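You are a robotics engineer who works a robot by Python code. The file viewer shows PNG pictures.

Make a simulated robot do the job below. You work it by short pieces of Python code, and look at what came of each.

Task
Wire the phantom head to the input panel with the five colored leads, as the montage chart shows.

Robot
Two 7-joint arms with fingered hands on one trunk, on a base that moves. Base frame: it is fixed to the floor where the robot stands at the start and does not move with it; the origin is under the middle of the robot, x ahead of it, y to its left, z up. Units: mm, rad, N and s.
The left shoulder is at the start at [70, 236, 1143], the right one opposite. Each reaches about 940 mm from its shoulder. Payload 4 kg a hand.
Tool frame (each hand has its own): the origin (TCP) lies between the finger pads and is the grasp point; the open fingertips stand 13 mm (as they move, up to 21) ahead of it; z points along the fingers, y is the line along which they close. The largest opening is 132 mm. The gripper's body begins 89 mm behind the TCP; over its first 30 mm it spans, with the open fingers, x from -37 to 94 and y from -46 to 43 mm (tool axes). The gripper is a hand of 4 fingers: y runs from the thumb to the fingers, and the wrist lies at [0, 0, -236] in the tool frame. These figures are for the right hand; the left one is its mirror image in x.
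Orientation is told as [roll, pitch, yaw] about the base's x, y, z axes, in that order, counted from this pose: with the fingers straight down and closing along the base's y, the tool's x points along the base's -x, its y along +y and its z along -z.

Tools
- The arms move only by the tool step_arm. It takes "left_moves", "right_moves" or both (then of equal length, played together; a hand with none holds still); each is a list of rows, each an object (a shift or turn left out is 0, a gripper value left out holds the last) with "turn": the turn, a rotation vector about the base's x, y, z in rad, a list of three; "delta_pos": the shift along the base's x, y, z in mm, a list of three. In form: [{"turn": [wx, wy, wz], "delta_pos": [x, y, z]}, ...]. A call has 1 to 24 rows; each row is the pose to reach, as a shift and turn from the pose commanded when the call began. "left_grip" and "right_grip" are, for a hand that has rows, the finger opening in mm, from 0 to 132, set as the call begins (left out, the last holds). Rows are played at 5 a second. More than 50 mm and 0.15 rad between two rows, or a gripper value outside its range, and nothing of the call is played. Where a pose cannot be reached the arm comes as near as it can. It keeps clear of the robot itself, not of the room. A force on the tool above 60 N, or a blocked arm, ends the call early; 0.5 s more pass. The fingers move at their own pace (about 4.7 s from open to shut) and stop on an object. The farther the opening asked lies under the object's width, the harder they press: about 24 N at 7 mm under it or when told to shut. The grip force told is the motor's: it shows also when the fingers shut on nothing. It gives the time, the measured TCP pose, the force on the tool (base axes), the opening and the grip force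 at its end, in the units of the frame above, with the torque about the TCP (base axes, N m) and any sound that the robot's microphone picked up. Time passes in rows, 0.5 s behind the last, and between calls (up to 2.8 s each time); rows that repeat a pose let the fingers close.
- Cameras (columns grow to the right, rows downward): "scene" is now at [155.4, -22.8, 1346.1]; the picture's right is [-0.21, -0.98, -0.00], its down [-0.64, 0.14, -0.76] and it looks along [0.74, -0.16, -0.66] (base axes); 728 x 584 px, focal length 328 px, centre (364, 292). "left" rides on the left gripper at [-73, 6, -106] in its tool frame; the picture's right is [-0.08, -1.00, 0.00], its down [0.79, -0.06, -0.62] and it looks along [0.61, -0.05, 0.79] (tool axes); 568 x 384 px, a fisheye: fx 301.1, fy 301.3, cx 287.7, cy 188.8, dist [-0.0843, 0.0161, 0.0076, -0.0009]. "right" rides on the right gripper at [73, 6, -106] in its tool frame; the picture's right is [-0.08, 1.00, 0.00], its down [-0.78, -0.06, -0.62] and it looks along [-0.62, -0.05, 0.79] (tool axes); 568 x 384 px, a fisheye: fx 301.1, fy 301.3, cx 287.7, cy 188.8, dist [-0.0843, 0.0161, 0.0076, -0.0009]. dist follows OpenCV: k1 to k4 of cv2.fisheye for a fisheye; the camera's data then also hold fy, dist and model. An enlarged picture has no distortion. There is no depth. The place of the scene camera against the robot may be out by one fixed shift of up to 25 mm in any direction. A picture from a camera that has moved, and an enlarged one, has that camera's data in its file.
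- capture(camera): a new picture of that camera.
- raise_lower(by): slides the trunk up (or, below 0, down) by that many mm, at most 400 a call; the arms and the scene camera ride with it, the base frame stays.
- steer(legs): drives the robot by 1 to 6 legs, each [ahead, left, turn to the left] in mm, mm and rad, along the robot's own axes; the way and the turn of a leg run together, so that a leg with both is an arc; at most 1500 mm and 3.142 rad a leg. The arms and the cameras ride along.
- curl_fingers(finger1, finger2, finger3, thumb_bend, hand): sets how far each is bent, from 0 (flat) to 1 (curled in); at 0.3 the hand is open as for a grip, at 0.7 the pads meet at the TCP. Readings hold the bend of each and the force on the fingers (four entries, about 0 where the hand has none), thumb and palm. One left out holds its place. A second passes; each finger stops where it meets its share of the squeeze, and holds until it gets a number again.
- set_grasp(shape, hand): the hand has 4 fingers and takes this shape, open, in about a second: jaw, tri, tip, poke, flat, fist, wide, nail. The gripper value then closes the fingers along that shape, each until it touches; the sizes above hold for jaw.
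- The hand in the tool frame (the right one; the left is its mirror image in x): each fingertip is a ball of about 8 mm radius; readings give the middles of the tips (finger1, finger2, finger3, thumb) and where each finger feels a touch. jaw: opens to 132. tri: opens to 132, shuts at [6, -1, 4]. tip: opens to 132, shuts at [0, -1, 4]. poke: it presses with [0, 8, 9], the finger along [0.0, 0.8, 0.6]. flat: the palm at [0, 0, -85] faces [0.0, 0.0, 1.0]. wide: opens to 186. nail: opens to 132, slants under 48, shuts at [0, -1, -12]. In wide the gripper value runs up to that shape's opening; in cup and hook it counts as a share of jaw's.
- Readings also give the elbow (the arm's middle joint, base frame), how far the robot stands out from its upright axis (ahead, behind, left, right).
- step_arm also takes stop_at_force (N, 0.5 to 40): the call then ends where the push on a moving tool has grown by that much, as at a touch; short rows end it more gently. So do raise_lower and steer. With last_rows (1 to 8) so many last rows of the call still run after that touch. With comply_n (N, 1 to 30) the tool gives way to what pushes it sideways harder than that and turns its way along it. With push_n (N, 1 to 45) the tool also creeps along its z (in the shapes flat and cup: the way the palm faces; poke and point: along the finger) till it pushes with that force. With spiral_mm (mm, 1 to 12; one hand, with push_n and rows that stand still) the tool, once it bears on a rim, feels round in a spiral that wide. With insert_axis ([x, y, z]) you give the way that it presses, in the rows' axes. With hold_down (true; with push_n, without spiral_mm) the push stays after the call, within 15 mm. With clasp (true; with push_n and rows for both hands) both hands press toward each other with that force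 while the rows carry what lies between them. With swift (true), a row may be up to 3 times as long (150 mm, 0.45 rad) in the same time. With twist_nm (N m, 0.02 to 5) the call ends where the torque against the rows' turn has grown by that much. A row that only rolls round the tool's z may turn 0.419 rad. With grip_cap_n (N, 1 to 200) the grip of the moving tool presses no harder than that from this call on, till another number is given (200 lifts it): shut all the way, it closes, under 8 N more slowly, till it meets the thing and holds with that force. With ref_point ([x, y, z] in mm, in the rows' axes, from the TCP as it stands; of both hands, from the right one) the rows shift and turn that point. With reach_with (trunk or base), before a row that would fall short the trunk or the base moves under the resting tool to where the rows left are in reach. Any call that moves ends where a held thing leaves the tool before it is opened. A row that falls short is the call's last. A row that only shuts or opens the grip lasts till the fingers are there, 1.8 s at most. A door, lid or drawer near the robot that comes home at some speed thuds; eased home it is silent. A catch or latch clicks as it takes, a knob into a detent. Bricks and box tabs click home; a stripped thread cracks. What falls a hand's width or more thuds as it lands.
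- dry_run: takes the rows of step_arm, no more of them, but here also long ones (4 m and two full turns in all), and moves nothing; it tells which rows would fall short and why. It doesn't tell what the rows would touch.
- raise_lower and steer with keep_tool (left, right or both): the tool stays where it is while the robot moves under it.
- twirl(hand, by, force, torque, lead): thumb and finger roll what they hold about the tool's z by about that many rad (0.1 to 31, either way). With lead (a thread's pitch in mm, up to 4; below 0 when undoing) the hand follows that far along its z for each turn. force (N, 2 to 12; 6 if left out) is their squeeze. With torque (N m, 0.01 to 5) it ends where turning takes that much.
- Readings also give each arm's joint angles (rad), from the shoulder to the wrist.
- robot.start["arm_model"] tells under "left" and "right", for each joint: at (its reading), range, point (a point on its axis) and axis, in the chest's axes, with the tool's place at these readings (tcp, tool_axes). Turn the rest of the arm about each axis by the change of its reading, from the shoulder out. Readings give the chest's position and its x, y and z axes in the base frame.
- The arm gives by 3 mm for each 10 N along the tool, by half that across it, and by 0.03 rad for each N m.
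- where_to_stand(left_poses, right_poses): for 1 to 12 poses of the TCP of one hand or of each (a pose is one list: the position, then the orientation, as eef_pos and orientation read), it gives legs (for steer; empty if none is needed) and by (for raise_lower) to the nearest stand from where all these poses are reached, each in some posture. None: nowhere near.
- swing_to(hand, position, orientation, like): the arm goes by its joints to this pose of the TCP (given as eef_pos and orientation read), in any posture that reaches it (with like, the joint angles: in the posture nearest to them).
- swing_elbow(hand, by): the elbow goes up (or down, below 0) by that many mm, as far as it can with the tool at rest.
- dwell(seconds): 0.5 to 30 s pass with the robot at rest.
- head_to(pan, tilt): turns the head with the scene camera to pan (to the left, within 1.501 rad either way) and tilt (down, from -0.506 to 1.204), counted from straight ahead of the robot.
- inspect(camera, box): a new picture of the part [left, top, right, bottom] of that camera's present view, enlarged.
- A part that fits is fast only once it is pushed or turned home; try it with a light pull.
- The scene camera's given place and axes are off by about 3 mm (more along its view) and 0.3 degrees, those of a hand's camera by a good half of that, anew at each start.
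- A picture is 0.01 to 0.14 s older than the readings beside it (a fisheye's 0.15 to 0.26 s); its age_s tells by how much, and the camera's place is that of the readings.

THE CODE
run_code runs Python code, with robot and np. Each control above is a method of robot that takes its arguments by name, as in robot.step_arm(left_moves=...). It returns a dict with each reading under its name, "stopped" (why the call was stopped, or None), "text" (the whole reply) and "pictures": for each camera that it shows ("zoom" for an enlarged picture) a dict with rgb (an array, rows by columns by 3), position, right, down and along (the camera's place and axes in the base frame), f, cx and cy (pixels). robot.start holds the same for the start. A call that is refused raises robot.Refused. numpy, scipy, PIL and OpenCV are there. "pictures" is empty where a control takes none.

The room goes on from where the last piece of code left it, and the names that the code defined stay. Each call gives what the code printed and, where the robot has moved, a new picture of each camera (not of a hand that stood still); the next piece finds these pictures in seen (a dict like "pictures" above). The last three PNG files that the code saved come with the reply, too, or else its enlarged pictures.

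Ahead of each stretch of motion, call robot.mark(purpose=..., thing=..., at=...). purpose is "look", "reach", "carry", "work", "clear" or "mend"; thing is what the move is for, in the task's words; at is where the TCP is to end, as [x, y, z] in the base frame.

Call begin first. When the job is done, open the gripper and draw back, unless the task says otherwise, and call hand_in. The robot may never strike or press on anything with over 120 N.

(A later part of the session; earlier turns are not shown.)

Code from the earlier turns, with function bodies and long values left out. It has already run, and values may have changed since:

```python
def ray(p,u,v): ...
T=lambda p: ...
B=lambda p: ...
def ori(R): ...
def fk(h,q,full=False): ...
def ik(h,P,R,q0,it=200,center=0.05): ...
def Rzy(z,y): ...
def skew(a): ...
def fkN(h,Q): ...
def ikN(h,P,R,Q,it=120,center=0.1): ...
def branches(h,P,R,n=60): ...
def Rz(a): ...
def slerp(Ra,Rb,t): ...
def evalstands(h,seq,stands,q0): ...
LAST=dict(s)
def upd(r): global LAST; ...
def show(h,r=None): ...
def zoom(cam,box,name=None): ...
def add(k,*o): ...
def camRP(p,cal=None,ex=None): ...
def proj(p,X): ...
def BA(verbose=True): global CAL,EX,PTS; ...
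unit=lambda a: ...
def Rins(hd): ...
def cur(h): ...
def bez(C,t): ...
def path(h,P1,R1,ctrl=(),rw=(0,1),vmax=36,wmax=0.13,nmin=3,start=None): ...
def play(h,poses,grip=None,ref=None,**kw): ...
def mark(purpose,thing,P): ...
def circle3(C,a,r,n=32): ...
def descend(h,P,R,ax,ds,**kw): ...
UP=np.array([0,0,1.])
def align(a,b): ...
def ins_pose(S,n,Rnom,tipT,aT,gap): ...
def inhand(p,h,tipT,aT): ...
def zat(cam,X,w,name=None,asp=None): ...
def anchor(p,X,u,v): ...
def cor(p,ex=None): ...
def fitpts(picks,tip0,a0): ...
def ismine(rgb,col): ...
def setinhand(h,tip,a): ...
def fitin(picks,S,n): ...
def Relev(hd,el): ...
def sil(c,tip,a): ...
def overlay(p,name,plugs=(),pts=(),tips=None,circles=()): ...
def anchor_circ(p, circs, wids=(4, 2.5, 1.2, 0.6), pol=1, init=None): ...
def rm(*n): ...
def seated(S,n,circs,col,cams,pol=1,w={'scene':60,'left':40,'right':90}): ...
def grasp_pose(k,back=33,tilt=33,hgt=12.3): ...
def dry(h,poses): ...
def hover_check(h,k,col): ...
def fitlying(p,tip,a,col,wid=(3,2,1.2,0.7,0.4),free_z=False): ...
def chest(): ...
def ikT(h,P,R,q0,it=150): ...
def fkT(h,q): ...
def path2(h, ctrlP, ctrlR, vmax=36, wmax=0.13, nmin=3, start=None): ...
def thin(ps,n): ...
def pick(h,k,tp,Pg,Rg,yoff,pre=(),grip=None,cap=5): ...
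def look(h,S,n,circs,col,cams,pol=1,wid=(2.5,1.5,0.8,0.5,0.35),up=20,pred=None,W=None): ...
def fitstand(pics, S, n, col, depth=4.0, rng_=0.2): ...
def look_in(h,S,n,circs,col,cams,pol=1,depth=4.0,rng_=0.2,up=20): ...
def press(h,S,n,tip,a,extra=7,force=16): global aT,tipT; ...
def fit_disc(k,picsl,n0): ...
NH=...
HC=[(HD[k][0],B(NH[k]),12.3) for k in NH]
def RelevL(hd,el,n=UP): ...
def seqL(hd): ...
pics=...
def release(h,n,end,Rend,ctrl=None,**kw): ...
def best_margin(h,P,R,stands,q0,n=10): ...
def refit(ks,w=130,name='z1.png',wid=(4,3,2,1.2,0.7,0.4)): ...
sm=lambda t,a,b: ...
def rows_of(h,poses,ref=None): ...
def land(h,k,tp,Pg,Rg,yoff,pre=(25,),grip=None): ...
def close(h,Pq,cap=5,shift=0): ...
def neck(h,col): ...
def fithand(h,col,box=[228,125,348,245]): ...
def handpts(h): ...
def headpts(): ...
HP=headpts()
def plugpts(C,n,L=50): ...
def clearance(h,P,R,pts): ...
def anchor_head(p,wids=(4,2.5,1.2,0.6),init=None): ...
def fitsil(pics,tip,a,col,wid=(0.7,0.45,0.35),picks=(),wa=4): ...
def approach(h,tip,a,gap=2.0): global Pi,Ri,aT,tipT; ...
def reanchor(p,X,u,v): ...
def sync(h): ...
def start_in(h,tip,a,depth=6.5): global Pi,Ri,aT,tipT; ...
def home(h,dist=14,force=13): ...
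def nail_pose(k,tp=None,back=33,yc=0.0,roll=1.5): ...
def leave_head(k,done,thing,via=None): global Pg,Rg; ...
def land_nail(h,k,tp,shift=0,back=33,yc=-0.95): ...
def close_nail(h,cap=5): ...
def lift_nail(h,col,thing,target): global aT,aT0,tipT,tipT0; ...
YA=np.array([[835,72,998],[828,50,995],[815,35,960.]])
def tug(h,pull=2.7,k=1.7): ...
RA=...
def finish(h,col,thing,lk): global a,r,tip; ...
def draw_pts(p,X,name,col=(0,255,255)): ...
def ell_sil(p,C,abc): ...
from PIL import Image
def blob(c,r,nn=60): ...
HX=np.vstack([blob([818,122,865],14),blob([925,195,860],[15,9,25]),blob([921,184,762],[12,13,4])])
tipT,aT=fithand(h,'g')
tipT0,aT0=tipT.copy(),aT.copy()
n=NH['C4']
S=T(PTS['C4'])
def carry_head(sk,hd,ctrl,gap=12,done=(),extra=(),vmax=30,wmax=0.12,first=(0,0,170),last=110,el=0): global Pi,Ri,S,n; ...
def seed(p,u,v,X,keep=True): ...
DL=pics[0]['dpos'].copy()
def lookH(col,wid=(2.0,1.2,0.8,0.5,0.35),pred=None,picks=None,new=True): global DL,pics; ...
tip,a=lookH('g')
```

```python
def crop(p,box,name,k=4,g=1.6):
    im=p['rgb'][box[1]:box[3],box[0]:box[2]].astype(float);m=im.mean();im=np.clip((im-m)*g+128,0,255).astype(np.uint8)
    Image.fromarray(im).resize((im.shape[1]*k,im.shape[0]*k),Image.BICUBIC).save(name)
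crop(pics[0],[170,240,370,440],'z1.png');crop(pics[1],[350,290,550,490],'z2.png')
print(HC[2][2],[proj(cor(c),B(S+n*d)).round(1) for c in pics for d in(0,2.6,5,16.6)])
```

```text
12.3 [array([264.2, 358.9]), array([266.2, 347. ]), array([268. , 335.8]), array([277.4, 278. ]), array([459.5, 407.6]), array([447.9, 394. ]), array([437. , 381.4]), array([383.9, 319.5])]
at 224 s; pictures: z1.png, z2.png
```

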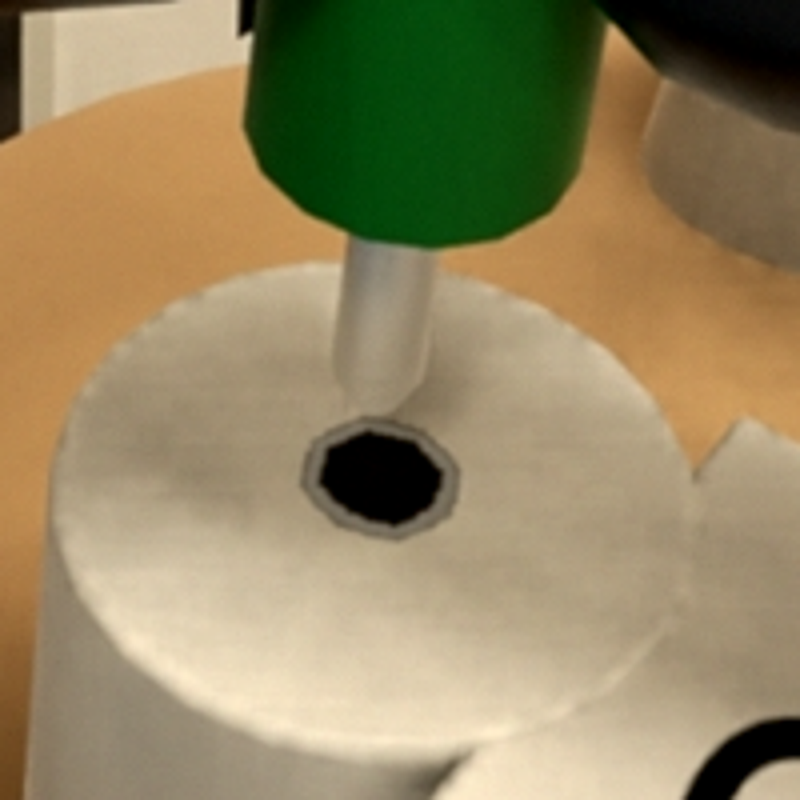

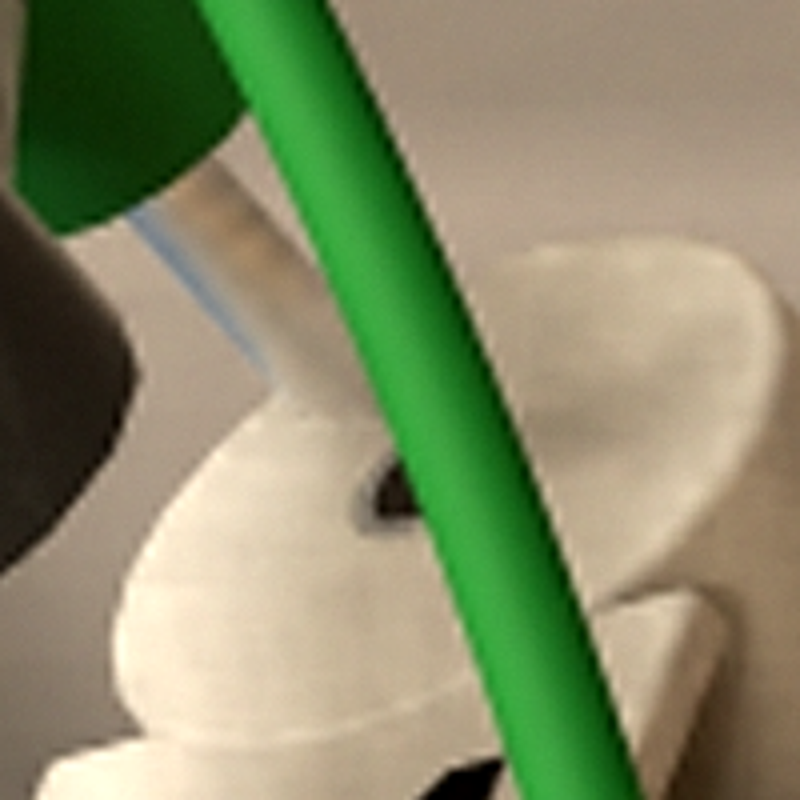

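```python
e=np.array([0.5,0.3,0]);tip=S+n*3.5+e-n*(e@n);a=unit(cur('left')[1]@aT0);print(a)
DL=pics[0]['dpos'].copy()
finish('left','g','green lead in C4',lambda col,pred:lookH(col,pred=pred,wid=(1.2,0.8,0.5,0.35)))
```

```text
[ 0.099 -0.287 -0.953]
t 226.6 stop None | T pos [934.6 176.1 975.9] ori [-2.795, -1.266, 1.601] F(T) [ 0.1 -0.3  1.9] tq [0.03, -0.03, 0.04] w 4.5 gf 19.7
   tips [[-23.7, 78.0, 3.2], [0.2, 10.1, -11.2], [23.0, 82.8, 1.5], [-0.3, -11.6, -13.1]] ff [0.0, 16.9, 0.0, 0.1, 17.2, 0.0] bend [0.26, 0.74, 0.21, 0.9] q [0.794, 0.745, -0.81, 1.154, -0.264, 0.99, 2.656]
    {'left_mean force': [-0.21, 0.51, 2.65], 'left_touch': [None, [0.2, 4.8, -9.9], None, [-0.8, -5.6, -11.4]], 'right_mean force': [0.15, -0.1, -0.3], "left joints allow a turn about the tool's z of": [6.283, -1.222]}
hand depth 6.6 Fn 2.7 Flat [-0.  -0.3  0.1]
scene anchor [ 1.32  0.62 -0.4 ] inliers 194 of 225
left anchor [-1.75 -0.36  0.88] inliers 46 of 46
edges [55, 26] med 0.059 dr [-0.077  0.033 -0.04 ] moved [ 0.12 -0.69 -1.37] [ 0.01  -0.014  0.005]
tip-S [ 0.54 -1.93 -5.68] along -6.02 lat [-0.03 -0.27  0.07] axis [ 0.105 -0.291 -0.951] err deg 1.0 | hand cam alone [ 0.85 -3.1  -6.67]
t 229.2 stop None | T pos [934.7 174.8 967.2] ori [-2.815, -1.266, 1.623] F(T) [-1.3  2.7 11. ] tq [0.11, 0.07, -0.05] w 4.5 gf 19.5
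   tips [[-23.7, 78.0, 3.2], [0.2, 10.1, -11.2], [23.0, 82.8, 1.5], [-0.3, -11.6, -13.1]] ff [0.0, 16.4, 0.0, 0.0, 17.1, 0.0] bend [0.26, 0.74, 0.21, 0.9] q [0.796, 0.73, -0.82, 1.127, -0.26, 1.004, 2.637]
    {'left_mean force': [-0.6, 2.7, 11.06], 'left_touch': [None, [-0.4, 5.1, -10.2], None, [-0.1, -5.4, -11.0]], 'right_mean force': [0.06, 0.37, 0.02], "left joints allow a turn about the tool's z of": [6.283, -1.222], 'heard': 'snap'}
moved 7.2 Fn 11.4 Flat [-0.  -0.6  0.2] heard snap
scene anchor [ 1.32  0.64 -0.34] inliers 191 of 225
left anchor [-1.19 -0.35  1.2 ] inliers 44 of 44
edges [41, 29] med 0.043 dr [0.023 0.13  0.052] moved [-0.06 -0.46 -0.25] [ 0.007 -0.027  0.009]
tip-S [  1.27  -4.34 -13.64] along -14.36 lat [-0.1  -0.36  0.1 ] axis [ 0.102 -0.304 -0.947] err deg 1.7 | hand cam alone [  2.22  -3.26 -13.75]
t 230.9 stop None | T pos [934.1 174.9 967.3] ori [-2.79, -1.266, 1.599] F(T) [-0.1 -0.4 -3.3] tq [-0.06, -0.01, 0.01] w 4.2 gf 19.7
   tips [[-23.7, 78.0, 3.2], [0.2, 10.1, -11.2], [23.0, 82.8, 1.5], [-0.3, -11.6, -13.1]] ff [0.0, 16.9, 0.1, 0.0, 17.9, 0.0] bend [0.26, 0.74, 0.21, 0.9] q [0.791, 0.735, -0.812, 1.141, -0.267, 0.995, 2.642]
    {'left_mean force': [0.0, -0.18, -2.37], 'left_touch': [None, [-0.1, 5.3, -9.8], None, [0.3, -5.8, -11.3]], 'right_mean force': [0.06, -0.44, -0.08], "left joints allow a turn about the tool's z of": [6.283, -1.222]}
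pull mean -2.3 end -3.3 moved 0.2
scene anchor [ 1.31  0.58 -0.39] inliers 190 of 220
left anchor [-1.52 -0.14  0.05] inliers 36 of 36
edges [44, 27] med 0.036 dr [ 0.031 -0.232  0.056] moved [-0.2  -0.27 -0.14] [-0.002 -0.011  0.003]
tip-S [  1.14  -4.2  -13.71] along -14.39 lat [-0.22 -0.22  0.04] axis [ 0.093 -0.288 -0.953] err deg 0.7 | hand cam alone [  1.02  -3.02 -14.79]
at 231 s; pictures: scene, left, z1.png, z2.png
```

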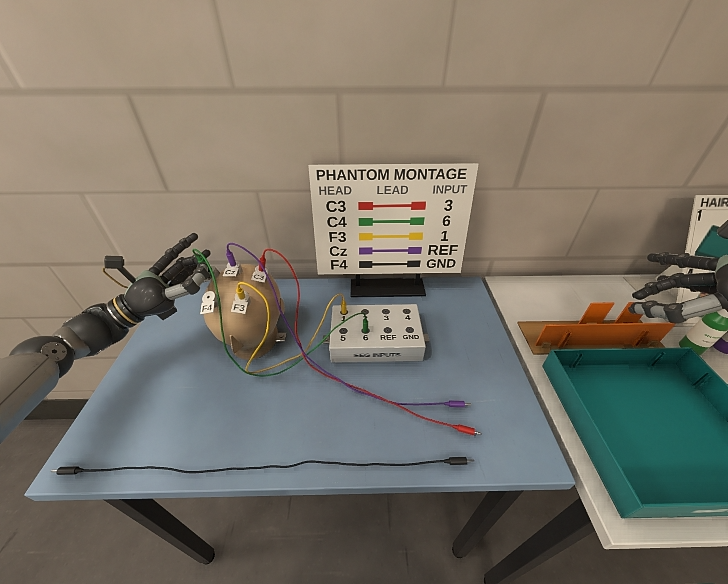

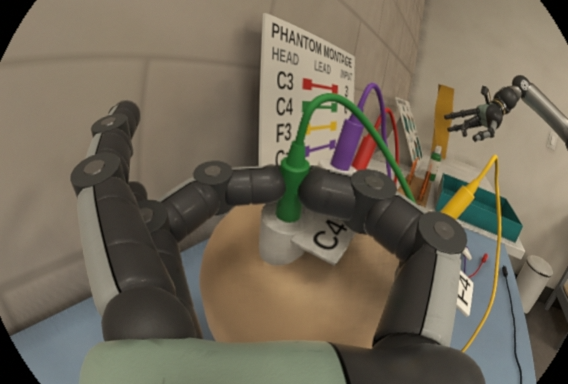

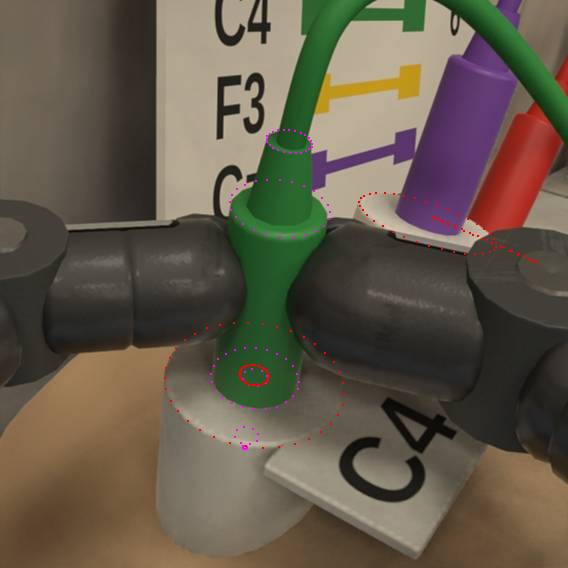

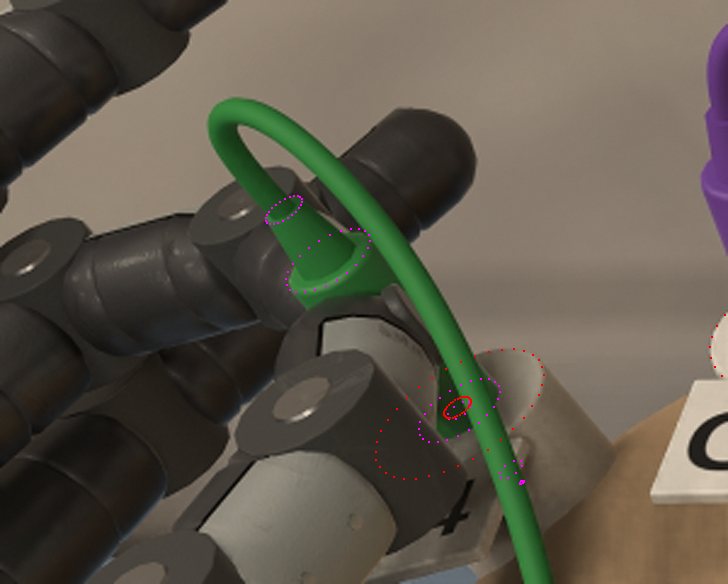

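```python
Pg,Rg=nail_pose('kL',yc=-0.95);Pp=Pg+UP*28;sync('left');P,R=cur('left');bk=-R[:,2]
for sc in(1,1.1,1.2):
    ps=[(P-n*0.7,R)]*2+path2('left',[P+bk*90+n*22,Pp+[20,0,110],Pp],[R,R,Rg,Rg],vmax=32*sc,wmax=0.12*sc,start=(P-n*0.7,R))
    if len(ps)<=24: break
ob=np.vstack([HP,HX]+[plugpts(T(PTS[j]),NH[j],60) for j in ['F3','C3','Cz']])
cl=[round(clearance('left',p_,R_,ob)[0]) for p_,R_ in ps];print(len(ps),cl,[round(clearance('left',p_,R_,plugpts(S,n,60))[0]) for p_,R_ in ps[:8]],[p_.round().tolist() for p_,_ in ps])
rr=dry('left',thin(ps[2:],23)+[(Pg-UP*3,Rg)])
if rr['text'].startswith('every') and min(cl)>5:
    mark('reach','black lead, head-end plug',Pg)
    r=play('left',ps,grip=18);sync('left')
    tp,aa=hover_check('left','kL','k');print(tp,aa)
    q=zat('scene',T(PTS['Cz'])+[-45,0,-10],120,'z2.png')
```

```text
24 [8, 8, 11, 16, 36, 60, 78, 96, 112, 125, 133, 139, 144, 148, 153, 158, 163, 167, 170, 174, 179, 187, 194, 198] [-4, -4, 3, 21, 49, 78, 97, 111] [[935.0, 173.0, 967.0], [935.0, 173.0, 967.0], [929.0, 182.0, 967.0], [915.0, 197.0, 964.0], [892.0, 217.0, 959.0], [868.0, 235.0, 953.0], [845.0, 250.0, 945.0], [824.0, 264.0, 938.0], [805.0, 275.0, 931.0], [787.0, 284.0, 923.0], [771.0, 293.0, 916.0], [756.0, 301.0, 909.0], [742.0, 308.0, 901.0], [729.0, 314.0, 894.0], [717.0, 320.0, 886.0], [705.0, 326.0, 878.0], [693.0, 331.0, 870.0], [682.0, 336.0, 861.0], [672.0, 340.0, 852.0], [662.0, 344.0, 841.0], [651.0, 348.0, 829.0], [641.0, 352.0, 812.0], [634.0, 353.0, 796.0], [632.0, 354.0, 786.0]]
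every row is in reach
t 237.2 stop None | T pos [630.8 355.7 786.6] ori [0.024, -0.01, -1.761] F(T) [ 0.  -0.2 -0.3] tq [-0.04, 0.04, 0.01] w 18.6 gf 0.0
   tips [[-22.7, 101.9, -11.6], [0.2, 16.5, -11.2], [23.3, 99.8, -10.1], [0.6, -19.2, -12.9]] ff [0.0, 0.0, 0.1, 0.0, 0.0, 0.1] bend [0.01, 0.7, 0.02, 0.54] q [1.724, 1.269, -1.895, 1.899, -1.36, -0.017, 2.007]
    {"left joints allow a turn about the tool's z of": [5.061, -0.873]}
lying fit: n 79 moved [ 1.55  6.52 -3.9 ] dir [-0.003  1.     0.   ]
[632.032 393.14  761.597] [-0.003  1.     0.   ]
at 237 s; pictures: scene, left, z1.png, z2.png
```

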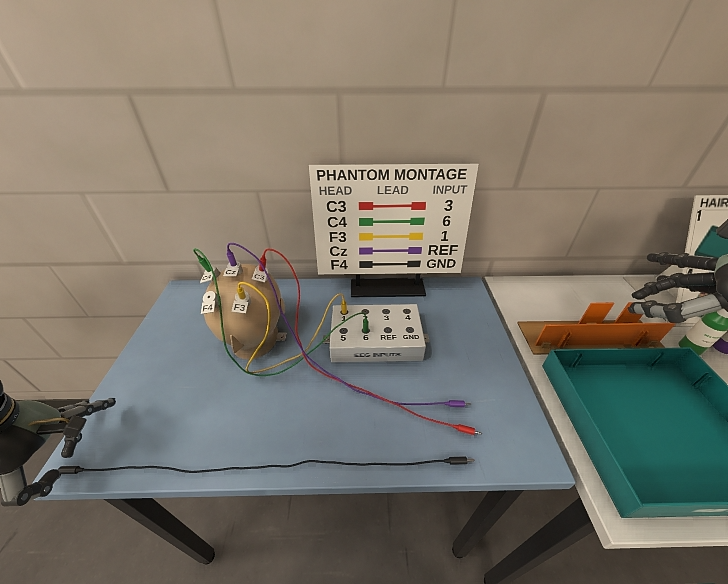

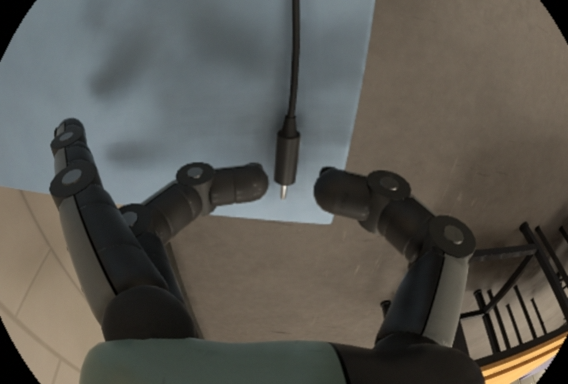

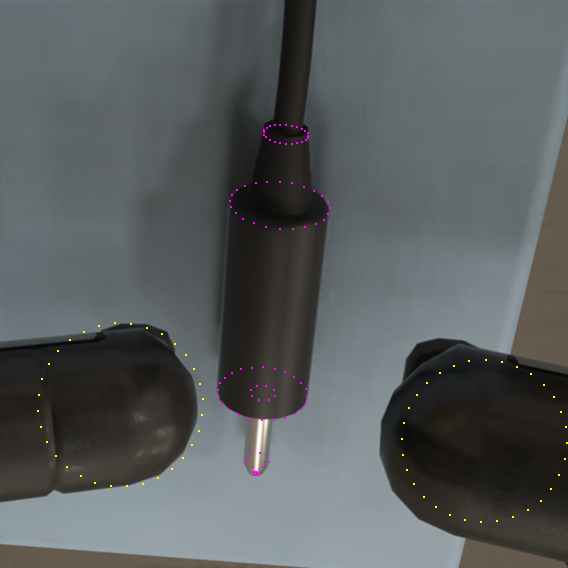

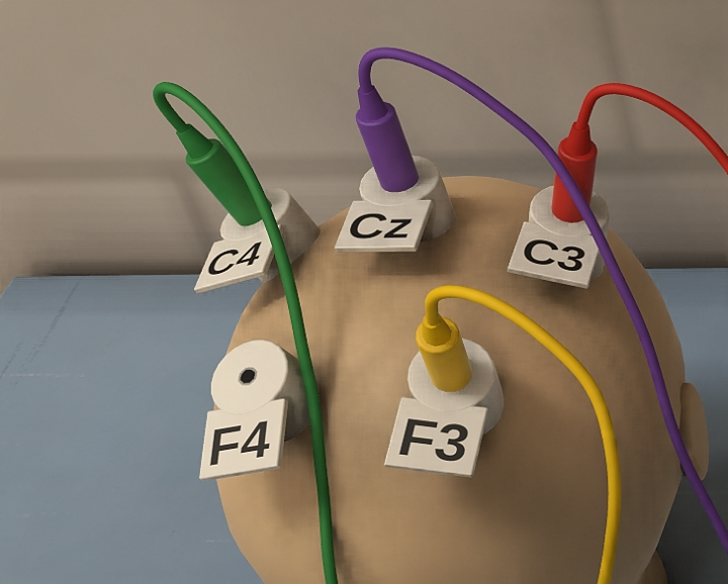

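```python
r=land_nail('left','kL',tp,shift=0)
if cur('left')[0][2]<759.5: r=close_nail('left')
```

```text
t 240.7 stop stopped in row 14 (left hand): the force on the tool changed by as much as was asked; the commanded pose now lies on the row's line, as far along as the tool got | T pos [633.5 357.8 757.3] ori [0.024, 0.007, -1.751] F(T) [0.2 0.7 2.2] tq [0.03, 0.05, -0.02] w 18.3 gf 0.1
   tips [[-22.7, 101.9, -11.6], [0.2, 16.5, -11.2], [23.3, 99.8, -10.1], [-0.3, -18.5, -13.1]] ff [0.0, 0.0, 0.0, 0.0, 2.2, 0.0] bend [0.01, 0.7, 0.02, 0.54] q [1.658, 1.241, -1.911, 1.859, -1.293, -0.063, 2.002]
    {'left_touch': [None, None, None, [-0.6, -18.2, -3.3]], "left joints allow a turn about the tool's z of": [5.061, -1.047], 'stopped in row 14 (left hand)': "the force on the tool changed by as much as was asked; the commanded pose now lies on the row's line, as far along as the tool got"}
err [0.1 0.1 0.2]
t 242.8 stop None | T pos [634.8 357.9 757.6] ori [0.036, 0.007, -1.749] F(T) [ 1.7 -0.6  3.7] tq [-0.05, -0.31, 0.03] w 7.2 gf 4.8
   tips [[-22.5, 93.7, -4.6], [-0.2, 10.8, -11.2], [23.2, 92.8, -4.8], [0.3, -14.5, -13.8]] ff [1.6, 3.7, 2.1, 0.1, 3.8, 0.0] bend [0.09, 0.73, 0.11, 0.9] q [1.658, 1.25, -1.908, 1.868, -1.286, -0.07, 2.002]
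    {'left_mean force': [1.43, -0.2, 2.97], 'left_touch': [[-23.3, 94.1, 1.5], [0.0, 4.9, -10.5], [23.1, 93.2, 2.4], [-0.6, -7.3, -11.0]], 'right_mean force': [-0.13, -0.11, -0.08], "left joints allow a turn about the tool's z of": [5.061, -1.047]}
at 243 s; pictures: scene, left, 714_zoom.png
```

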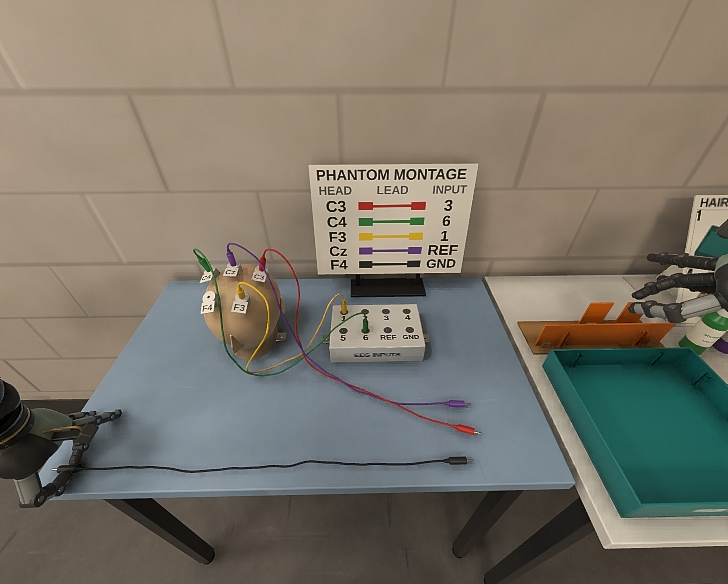

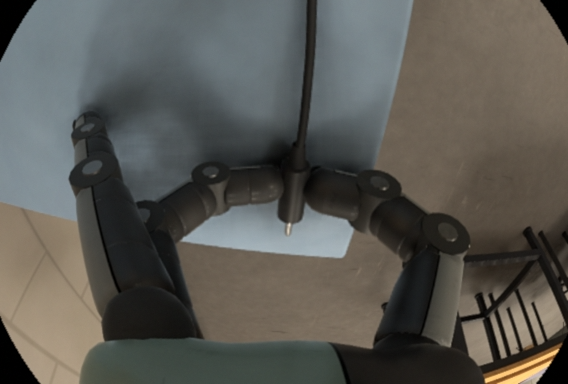

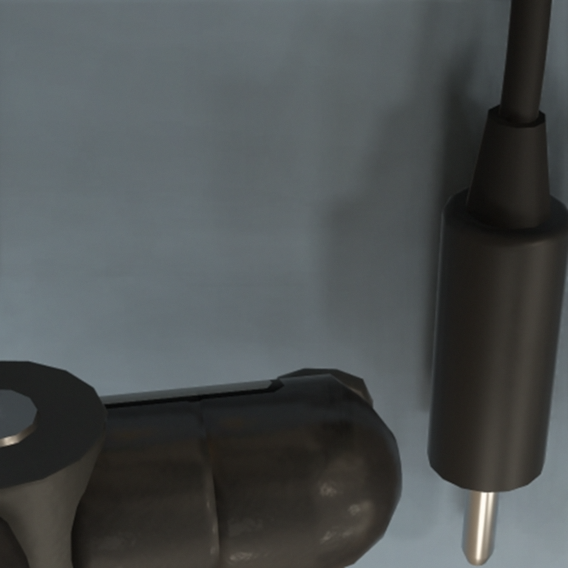

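```python
r=lift_nail('left','k','black lead to F4',T(PTS['F4'])+NH['F4']*20)
n=NH['F4'];S=T(PTS['F4']);obp=np.vstack([plugpts(T(PTS[j]),NH[j],60) for j in ['F3','C3','Cz','C4']]);ob=np.vstack([HP,HX])
print([k for k in LAST if 'joint' in k])
for hd in (20,30,40,45,50,55,60,70,80):
    Pi,Ri=ins_pose(S,n,RelevL(hd,0,n),tipT,aT,-16)
    print(hd,clearance('left',Pi,Ri,ob),clearance('left',Pi,Ri,obp),best_margin('left',Pi,Ri,[[267,-139,1141,0.19]],[0.8,0.75,-0.8,1.2,-0.26,1.0,2.6],n=30))
```

```text
t 244.5 stop None | T pos [633.8 357.6 792.1] ori [0.024, 0.006, -1.75] F(T) [ 1.1  0.4 -0.3] tq [0.02, 0.01, -0.01] w 5.3 gf 19.7
   tips [[-23.2, 77.5, 4.0], [0.3, 9.6, -10.4], [23.5, 84.4, 0.5], [-0.7, -13.2, -12.3]] ff [0.0, 15.8, 0.0, 0.1, 16.0, 0.0] bend [0.27, 0.74, 0.19, 0.9] q [1.712, 1.26, -1.864, 1.888, -1.386, -0.026, 2.018]
    {'left_touch': [None, [0.7, 4.7, -10.5], None, [0.3, -7.2, -10.4]], "left joints allow a turn about the tool's z of": [5.061, -0.873]}
edges [43] med 0.054 dr [ 0.049 -0.134  0.054] moved [-0.32 -0.3  -0.15] [0.005 0.    0.004]
(array([34.202, -0.825, -7.06 ]), array([ 1.   ,  0.005, -0.004]))
['left_joint angles', 'right_joint angles', "right joints allow a turn about the tool's z of", "left joints allow a turn about the tool's z of"]
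20 (np.float64(3.024726310442162), array([ 23.,  71., -21.])) (np.float64(-7.107658752567168), array([23., 75., -9.])) [0.699]
30 (np.float64(5.399368309422236), array([23., 75., -9.])) (np.float64(-6.134055546453245), array([23., 79.,  3.])) [0.84]
40 (np.float64(7.385859946953037), array([  0.   , -39.333, -21.5  ])) (np.float64(7.689055101031782), array([23., 79.,  3.])) [0.847]
45 (np.float64(7.4031342297617115), array([  0.   , -39.333, -21.5  ])) (np.float64(14.438179640274221), array([23., 79.,  3.])) [0.839]
50 (np.float64(8.030430784163766), array([  0.   , -39.333, -21.5  ])) (np.float64(21.0936839366838), array([23., 79.,  3.])) [0.859]
55 (np.float64(8.494032041639112), array([  0.   , -28.   , -15.667])) (np.float64(27.712182450532346), array([23., 79.,  3.])) [0.832]
60 (np.float64(8.72434700419888), array([  0., -24., -15.])) (np.float64(30.97550176845285), array([  0., -36., -17.])) [0.788]
70 (np.float64(9.073855961108348), array([  0.   , -20.   , -14.333])) (np.float64(25.40077310824099), array([  0., -36., -17.])) [0.688]
80 (np.float64(9.246326677966952), array([  0., -12., -13.])) (np.float64(20.092136305026155), array([  0.   , -39.333, -21.5  ])) [0.645]
at 245 s; pictures: scene, left, z1.png
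```

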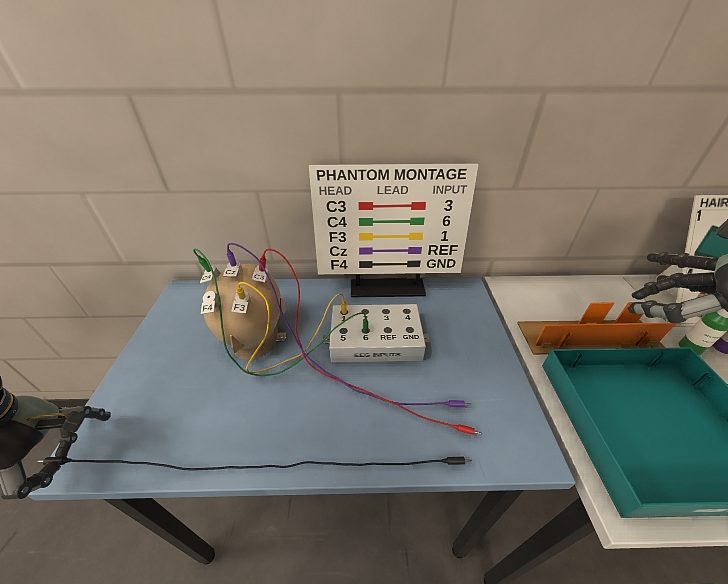

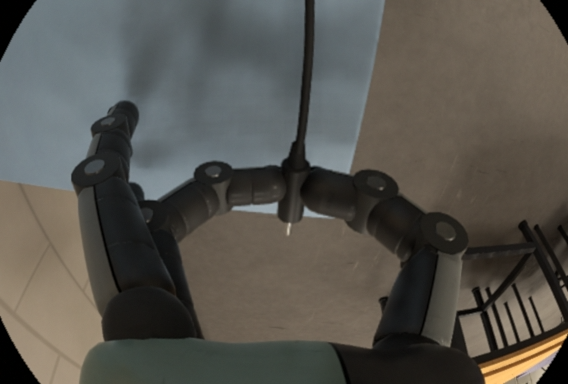

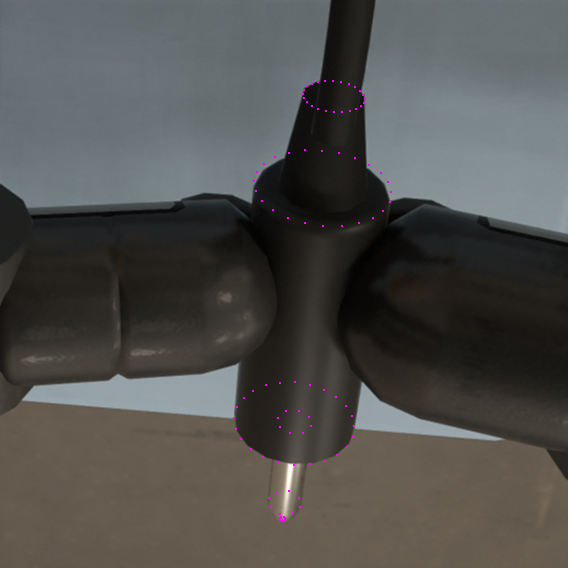

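```python
oc=T(cor(zoom('scene',[200,200,300,300]))['position']);print(oc)
def vis(h,P,R,X,o):
    H=handpts(h);W=P+H[:,:3]@R.T;d=unit(o-X);e=W-X;t=np.maximum(e@d,0);return (np.linalg.norm(e-t[:,None]*d,axis=1)-H[:,3]).min().round(1)
for hd in (38,42,45,50,55,60,70,80):
    Pi,Ri=ins_pose(S,n,RelevL(hd,0,n),tipT,aT,3);print(hd,[vis('left',Pi,Ri,S+n*d,oc) for d in(0,3,10,17)])
ps=carry_head('F4',43,[[710,190,950]],done=['F3','C3','Cz','C4'],extra=[YA,RA,HX],first=(5,-25,70),last=70)
```

```text
[ 404.527 -121.773 1337.881]
38 [np.float64(6.7), np.float64(6.0), np.float64(4.1), np.float64(2.1)]
42 [np.float64(4.8), np.float64(4.1), np.float64(2.6), np.float64(1.1)]
45 [np.float64(3.2), np.float64(2.7), np.float64(1.4), np.float64(0.3)]
50 [np.float64(0.5), np.float64(0.2), np.float64(-0.6), np.float64(-1.3)]
55 [np.float64(-2.4), np.float64(-2.6), np.float64(-2.6), np.float64(-3.0)]
60 [np.float64(-5.4), np.float64(-5.3), np.float64(-4.9), np.float64(-4.7)]
70 [np.float64(-9.9), np.float64(-10.6), np.float64(-8.8), np.float64(-8.0)]
80 [np.float64(-5.4), np.float64(-5.6), np.float64(-7.0), np.float64(-7.8)]
21 [([635, 353, 802], 192, 310), ([639, 344, 818], 181, 299), ([646, 329, 838], 165, 282), ([653, 314, 854], 153, 265), ([662, 301, 869], 139, 248), ([670, 288, 882], 128, 231), ([679, 276, 895], 118, 213), ([688, 265, 907], 109, 196), ([698, 254, 919], 102, 179), ([708, 243, 930], 99, 162), ([718, 233, 941], 98, 145), ([729, 223, 952], 100, 128), ([740, 213, 962], 94, 111), ([751, 204, 972], 88, 94), ([764, 195, 981], 82, 79), ([777, 187, 990], 77, 65), ([791, 179, 998], 66, 54), ([806, 172, 1003], 49, 47), ([824, 164, 1004], 31, 37), ([838, 159, 995], 20, 22), ([843, 157, 986], 17, 13)]
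every row is in reach
at 245 s; pictures: scene, 722_zoom.png
```

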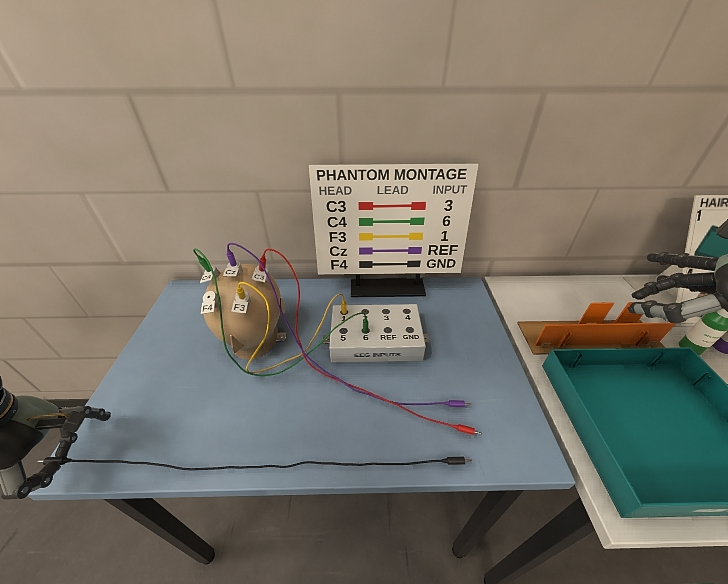

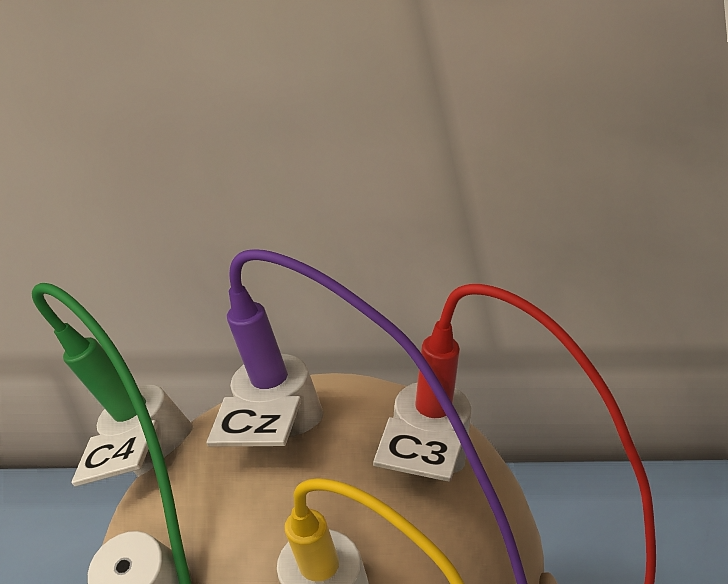

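```python
ps=carry_head('F4',45,[[710,190,950]],done=['F3','C3','Cz','C4'],extra=[YA,RA,HX],first=(5,-25,70),last=70)
r=play('left',ps);sync('left');DL=B(np.array([-1,0.3,1.5]))
tip,a=lookH('k')
```

```text
21 [([635, 353, 802], 192, 310), ([639, 343, 818], 181, 299), ([646, 329, 838], 165, 282), ([654, 314, 854], 153, 265), ([662, 301, 869], 140, 248), ([670, 288, 882], 129, 231), ([679, 276, 895], 119, 214), ([688, 265, 907], 110, 196), ([698, 254, 919], 104, 179), ([708, 243, 930], 100, 162), ([718, 233, 941], 100, 145), ([729, 223, 952], 101, 128), ([740, 213, 962], 96, 111), ([751, 204, 972], 90, 95), ([764, 196, 981], 84, 79), ([777, 187, 990], 78, 65), ([791, 179, 998], 68, 54), ([806, 172, 1003], 52, 47), ([824, 164, 1004], 34, 37), ([838, 159, 995], 23, 22), ([843, 157, 986], 20, 13)]
every row is in reach
t 249.0 stop None | T pos [843.2 158.6 983.9] ori [2.791, -1.118, 2.514] F(T) [-1.1 -0.2 -0.9] tq [0.01, -0.05, -0.02] w 5.3 gf 19.6
   tips [[-23.0, 77.5, 4.1], [0.3, 9.6, -10.4], [23.5, 84.4, 0.5], [-0.7, -13.2, -12.3]] ff [0.0, 16.0, 0.1, 0.1, 16.3, 0.1] bend [0.27, 0.74, 0.19, 0.9] q [1.082, 1.009, -1.812, 1.566, 1.014, 0.559, 2.937]
    {'left_touch': [None, [-0.1, 4.8, -9.8], None, [-0.4, -7.1, -11.3]], "left joints allow a turn about the tool's z of": [6.109, -0.175]}
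scene anchor [ 0.91  0.39 -0.11] inliers 195 of 233
left anchor [-3.24 -0.04  0.66] inliers 56 of 56
edges [40, 30] med 0.023 dr [-0.06   0.021  0.074] moved [-0.15 -0.29 -0.29] [ 0.007 -0.011  0.005]
tip-S [-7.3   2.45  8.94] along 11.39 lat [-2.77  0.38 -1.3 ] axis [ 0.405 -0.188 -0.895] err deg 0.6 | hand cam alone [-7.15  2.74  9.23]
at 249 s; pictures: scene, left, z1.png, z2.png
```

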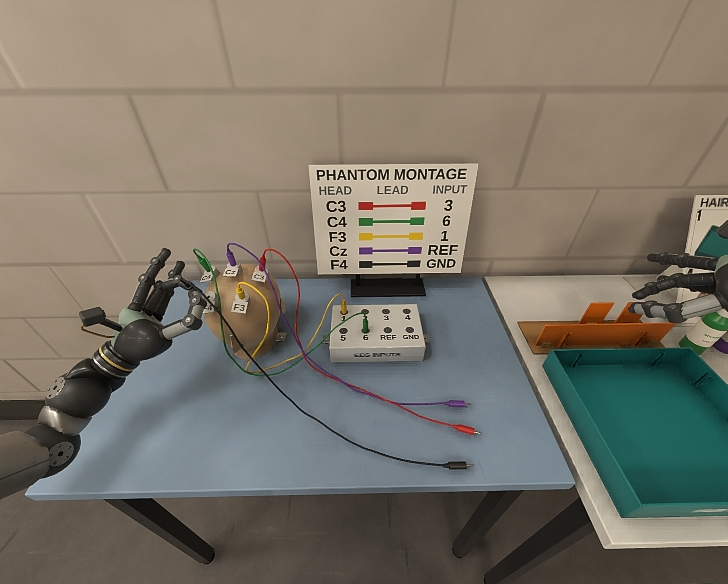

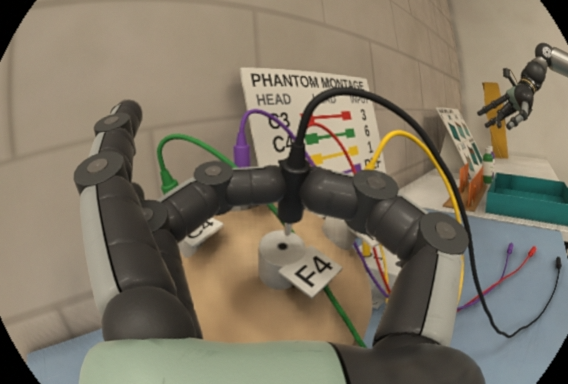

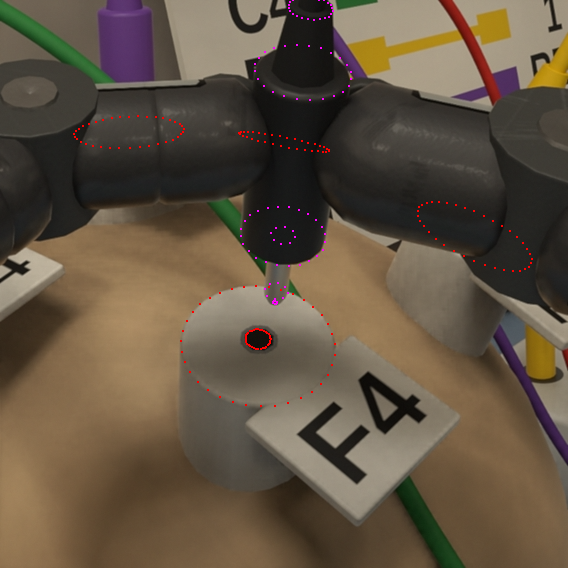

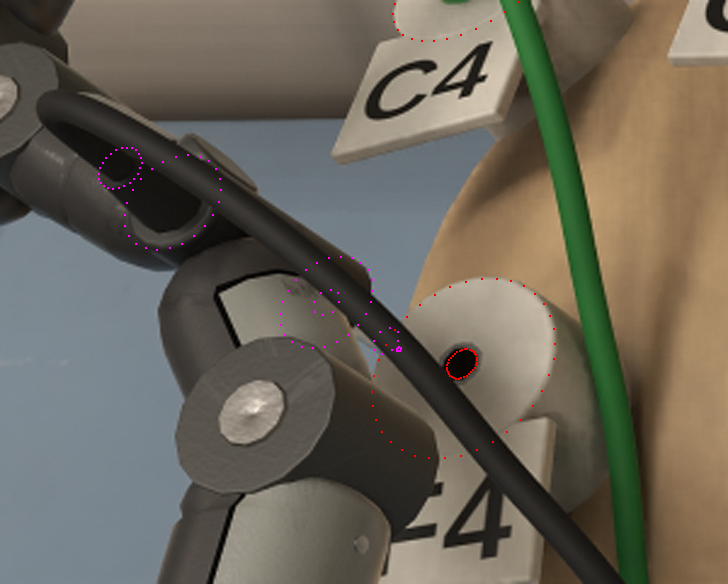

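```python
DL=pics[0]['dpos'].copy()
r=approach('left',tip,a,2.5);sync('left');print(cur('left')[0]);tip,a=lookH('k',wid=(1.2,0.8,0.5,0.35))
```

```text
t 250.5 stop None | T pos [849.7 155.2 978.4] ori [2.794, -1.119, 2.514] F(T) [-0.8  0.4  0.5] tq [-0.01, -0.01, -0.01] w 5.3 gf 20.2
   tips [[-23.0, 77.5, 4.1], [0.3, 9.6, -10.4], [23.5, 84.4, 0.5], [-0.7, -13.2, -12.3]] ff [0.0, 16.0, 0.0, 0.0, 16.4, 0.0] bend [0.27, 0.74, 0.19, 0.9] q [1.07, 0.986, -1.801, 1.534, 1.016, 0.56, 2.943]
    {'left_touch': [None, [-0.1, 4.5, -9.9], None, [-0.4, -6.6, -11.6]], "left joints allow a turn about the tool's z of": [6.109, -0.175]}
[ 0.98  -0.117 -0.928]
[850.367 154.325 978.842]
scene anchor [ 0.94  0.44 -0.13] inliers 188 of 217
left anchor [-2.55  0.    1.08] inliers 58 of 58
edges [50, 6] med 0.017 dr [-0.007 -0.02   0.11 ] moved [ 0.25 -0.55 -0.64] [ 0.001  0.003 -0.   ]
tip-S [-0.02 -0.74  3.73] along 3.23 lat [ 1.26 -1.33  0.83] axis [ 0.398 -0.174 -0.901] err deg 0.5 | hand cam alone [-0.27 -0.19  4.37]
at 250 s; pictures: scene, left, z1.png, z2.png
```

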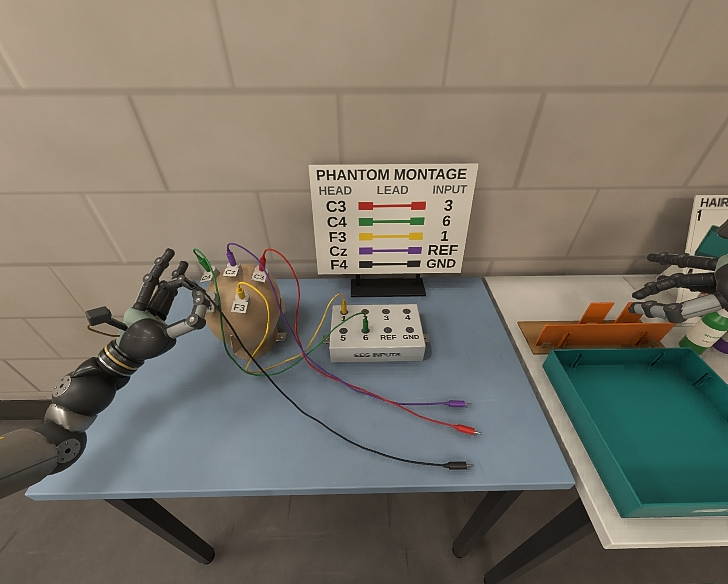

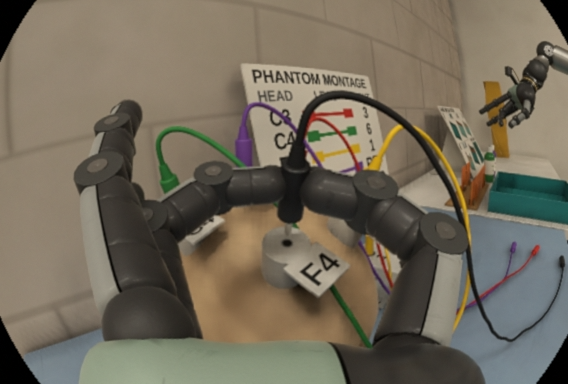

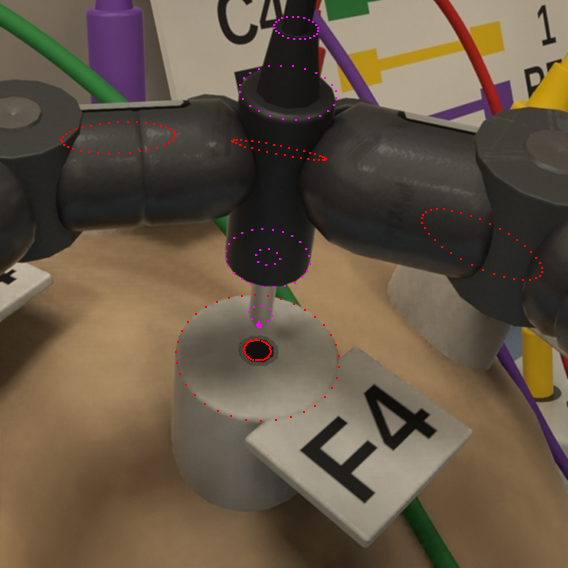

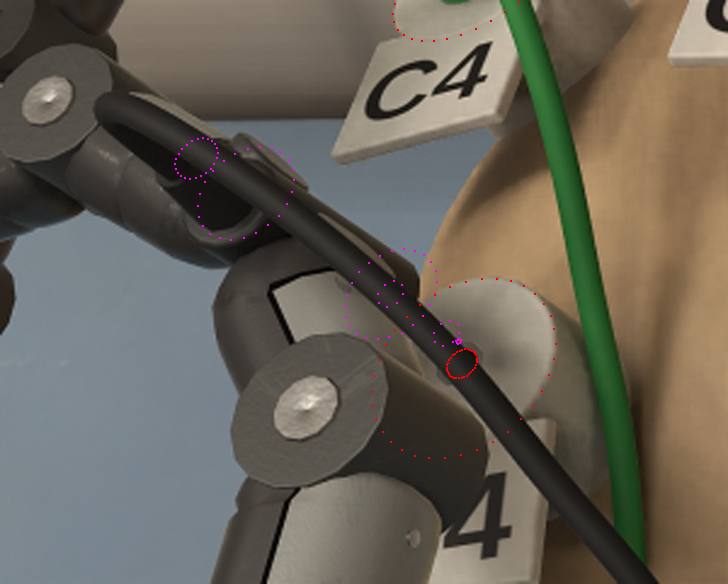

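```python
o1,d1=ray(cor(pics[0]),259,326);o2,d2=ray(cor(pics[1]),449,346)
t=np.linalg.lstsq(np.c_[d1,-d2],o2-o1,rcond=None)[0];X1=T(o1+d1*t[0]);X2=T(o2+d2*t[1])
for X in(X1,X2): e=X-S;print(e@n,e-n*(e@n))
tip=(X1*0.6+X2*0.4)
for c,nm in zip(pics,('z1.png','z2.png')): overlay(c,nm,[(B(tip),B(a))],circles=HC+[(B(S),B(n),2.0)])
im=np.array(Image.open('z2.png')).astype(float);Image.fromarray(np.clip(255*(im/255)**0.55,0,255).astype(np.uint8)[100:420,130:530]).resize((1200,960),Image.BICUBIC).save('z2.png')
```

```text
4.106636030720928 [ 0.769 -0.654  0.473]
3.939931356948966 [ 0.505 -0.674  0.36 ]
at 250 s; pictures: z1.png, z2.png
```

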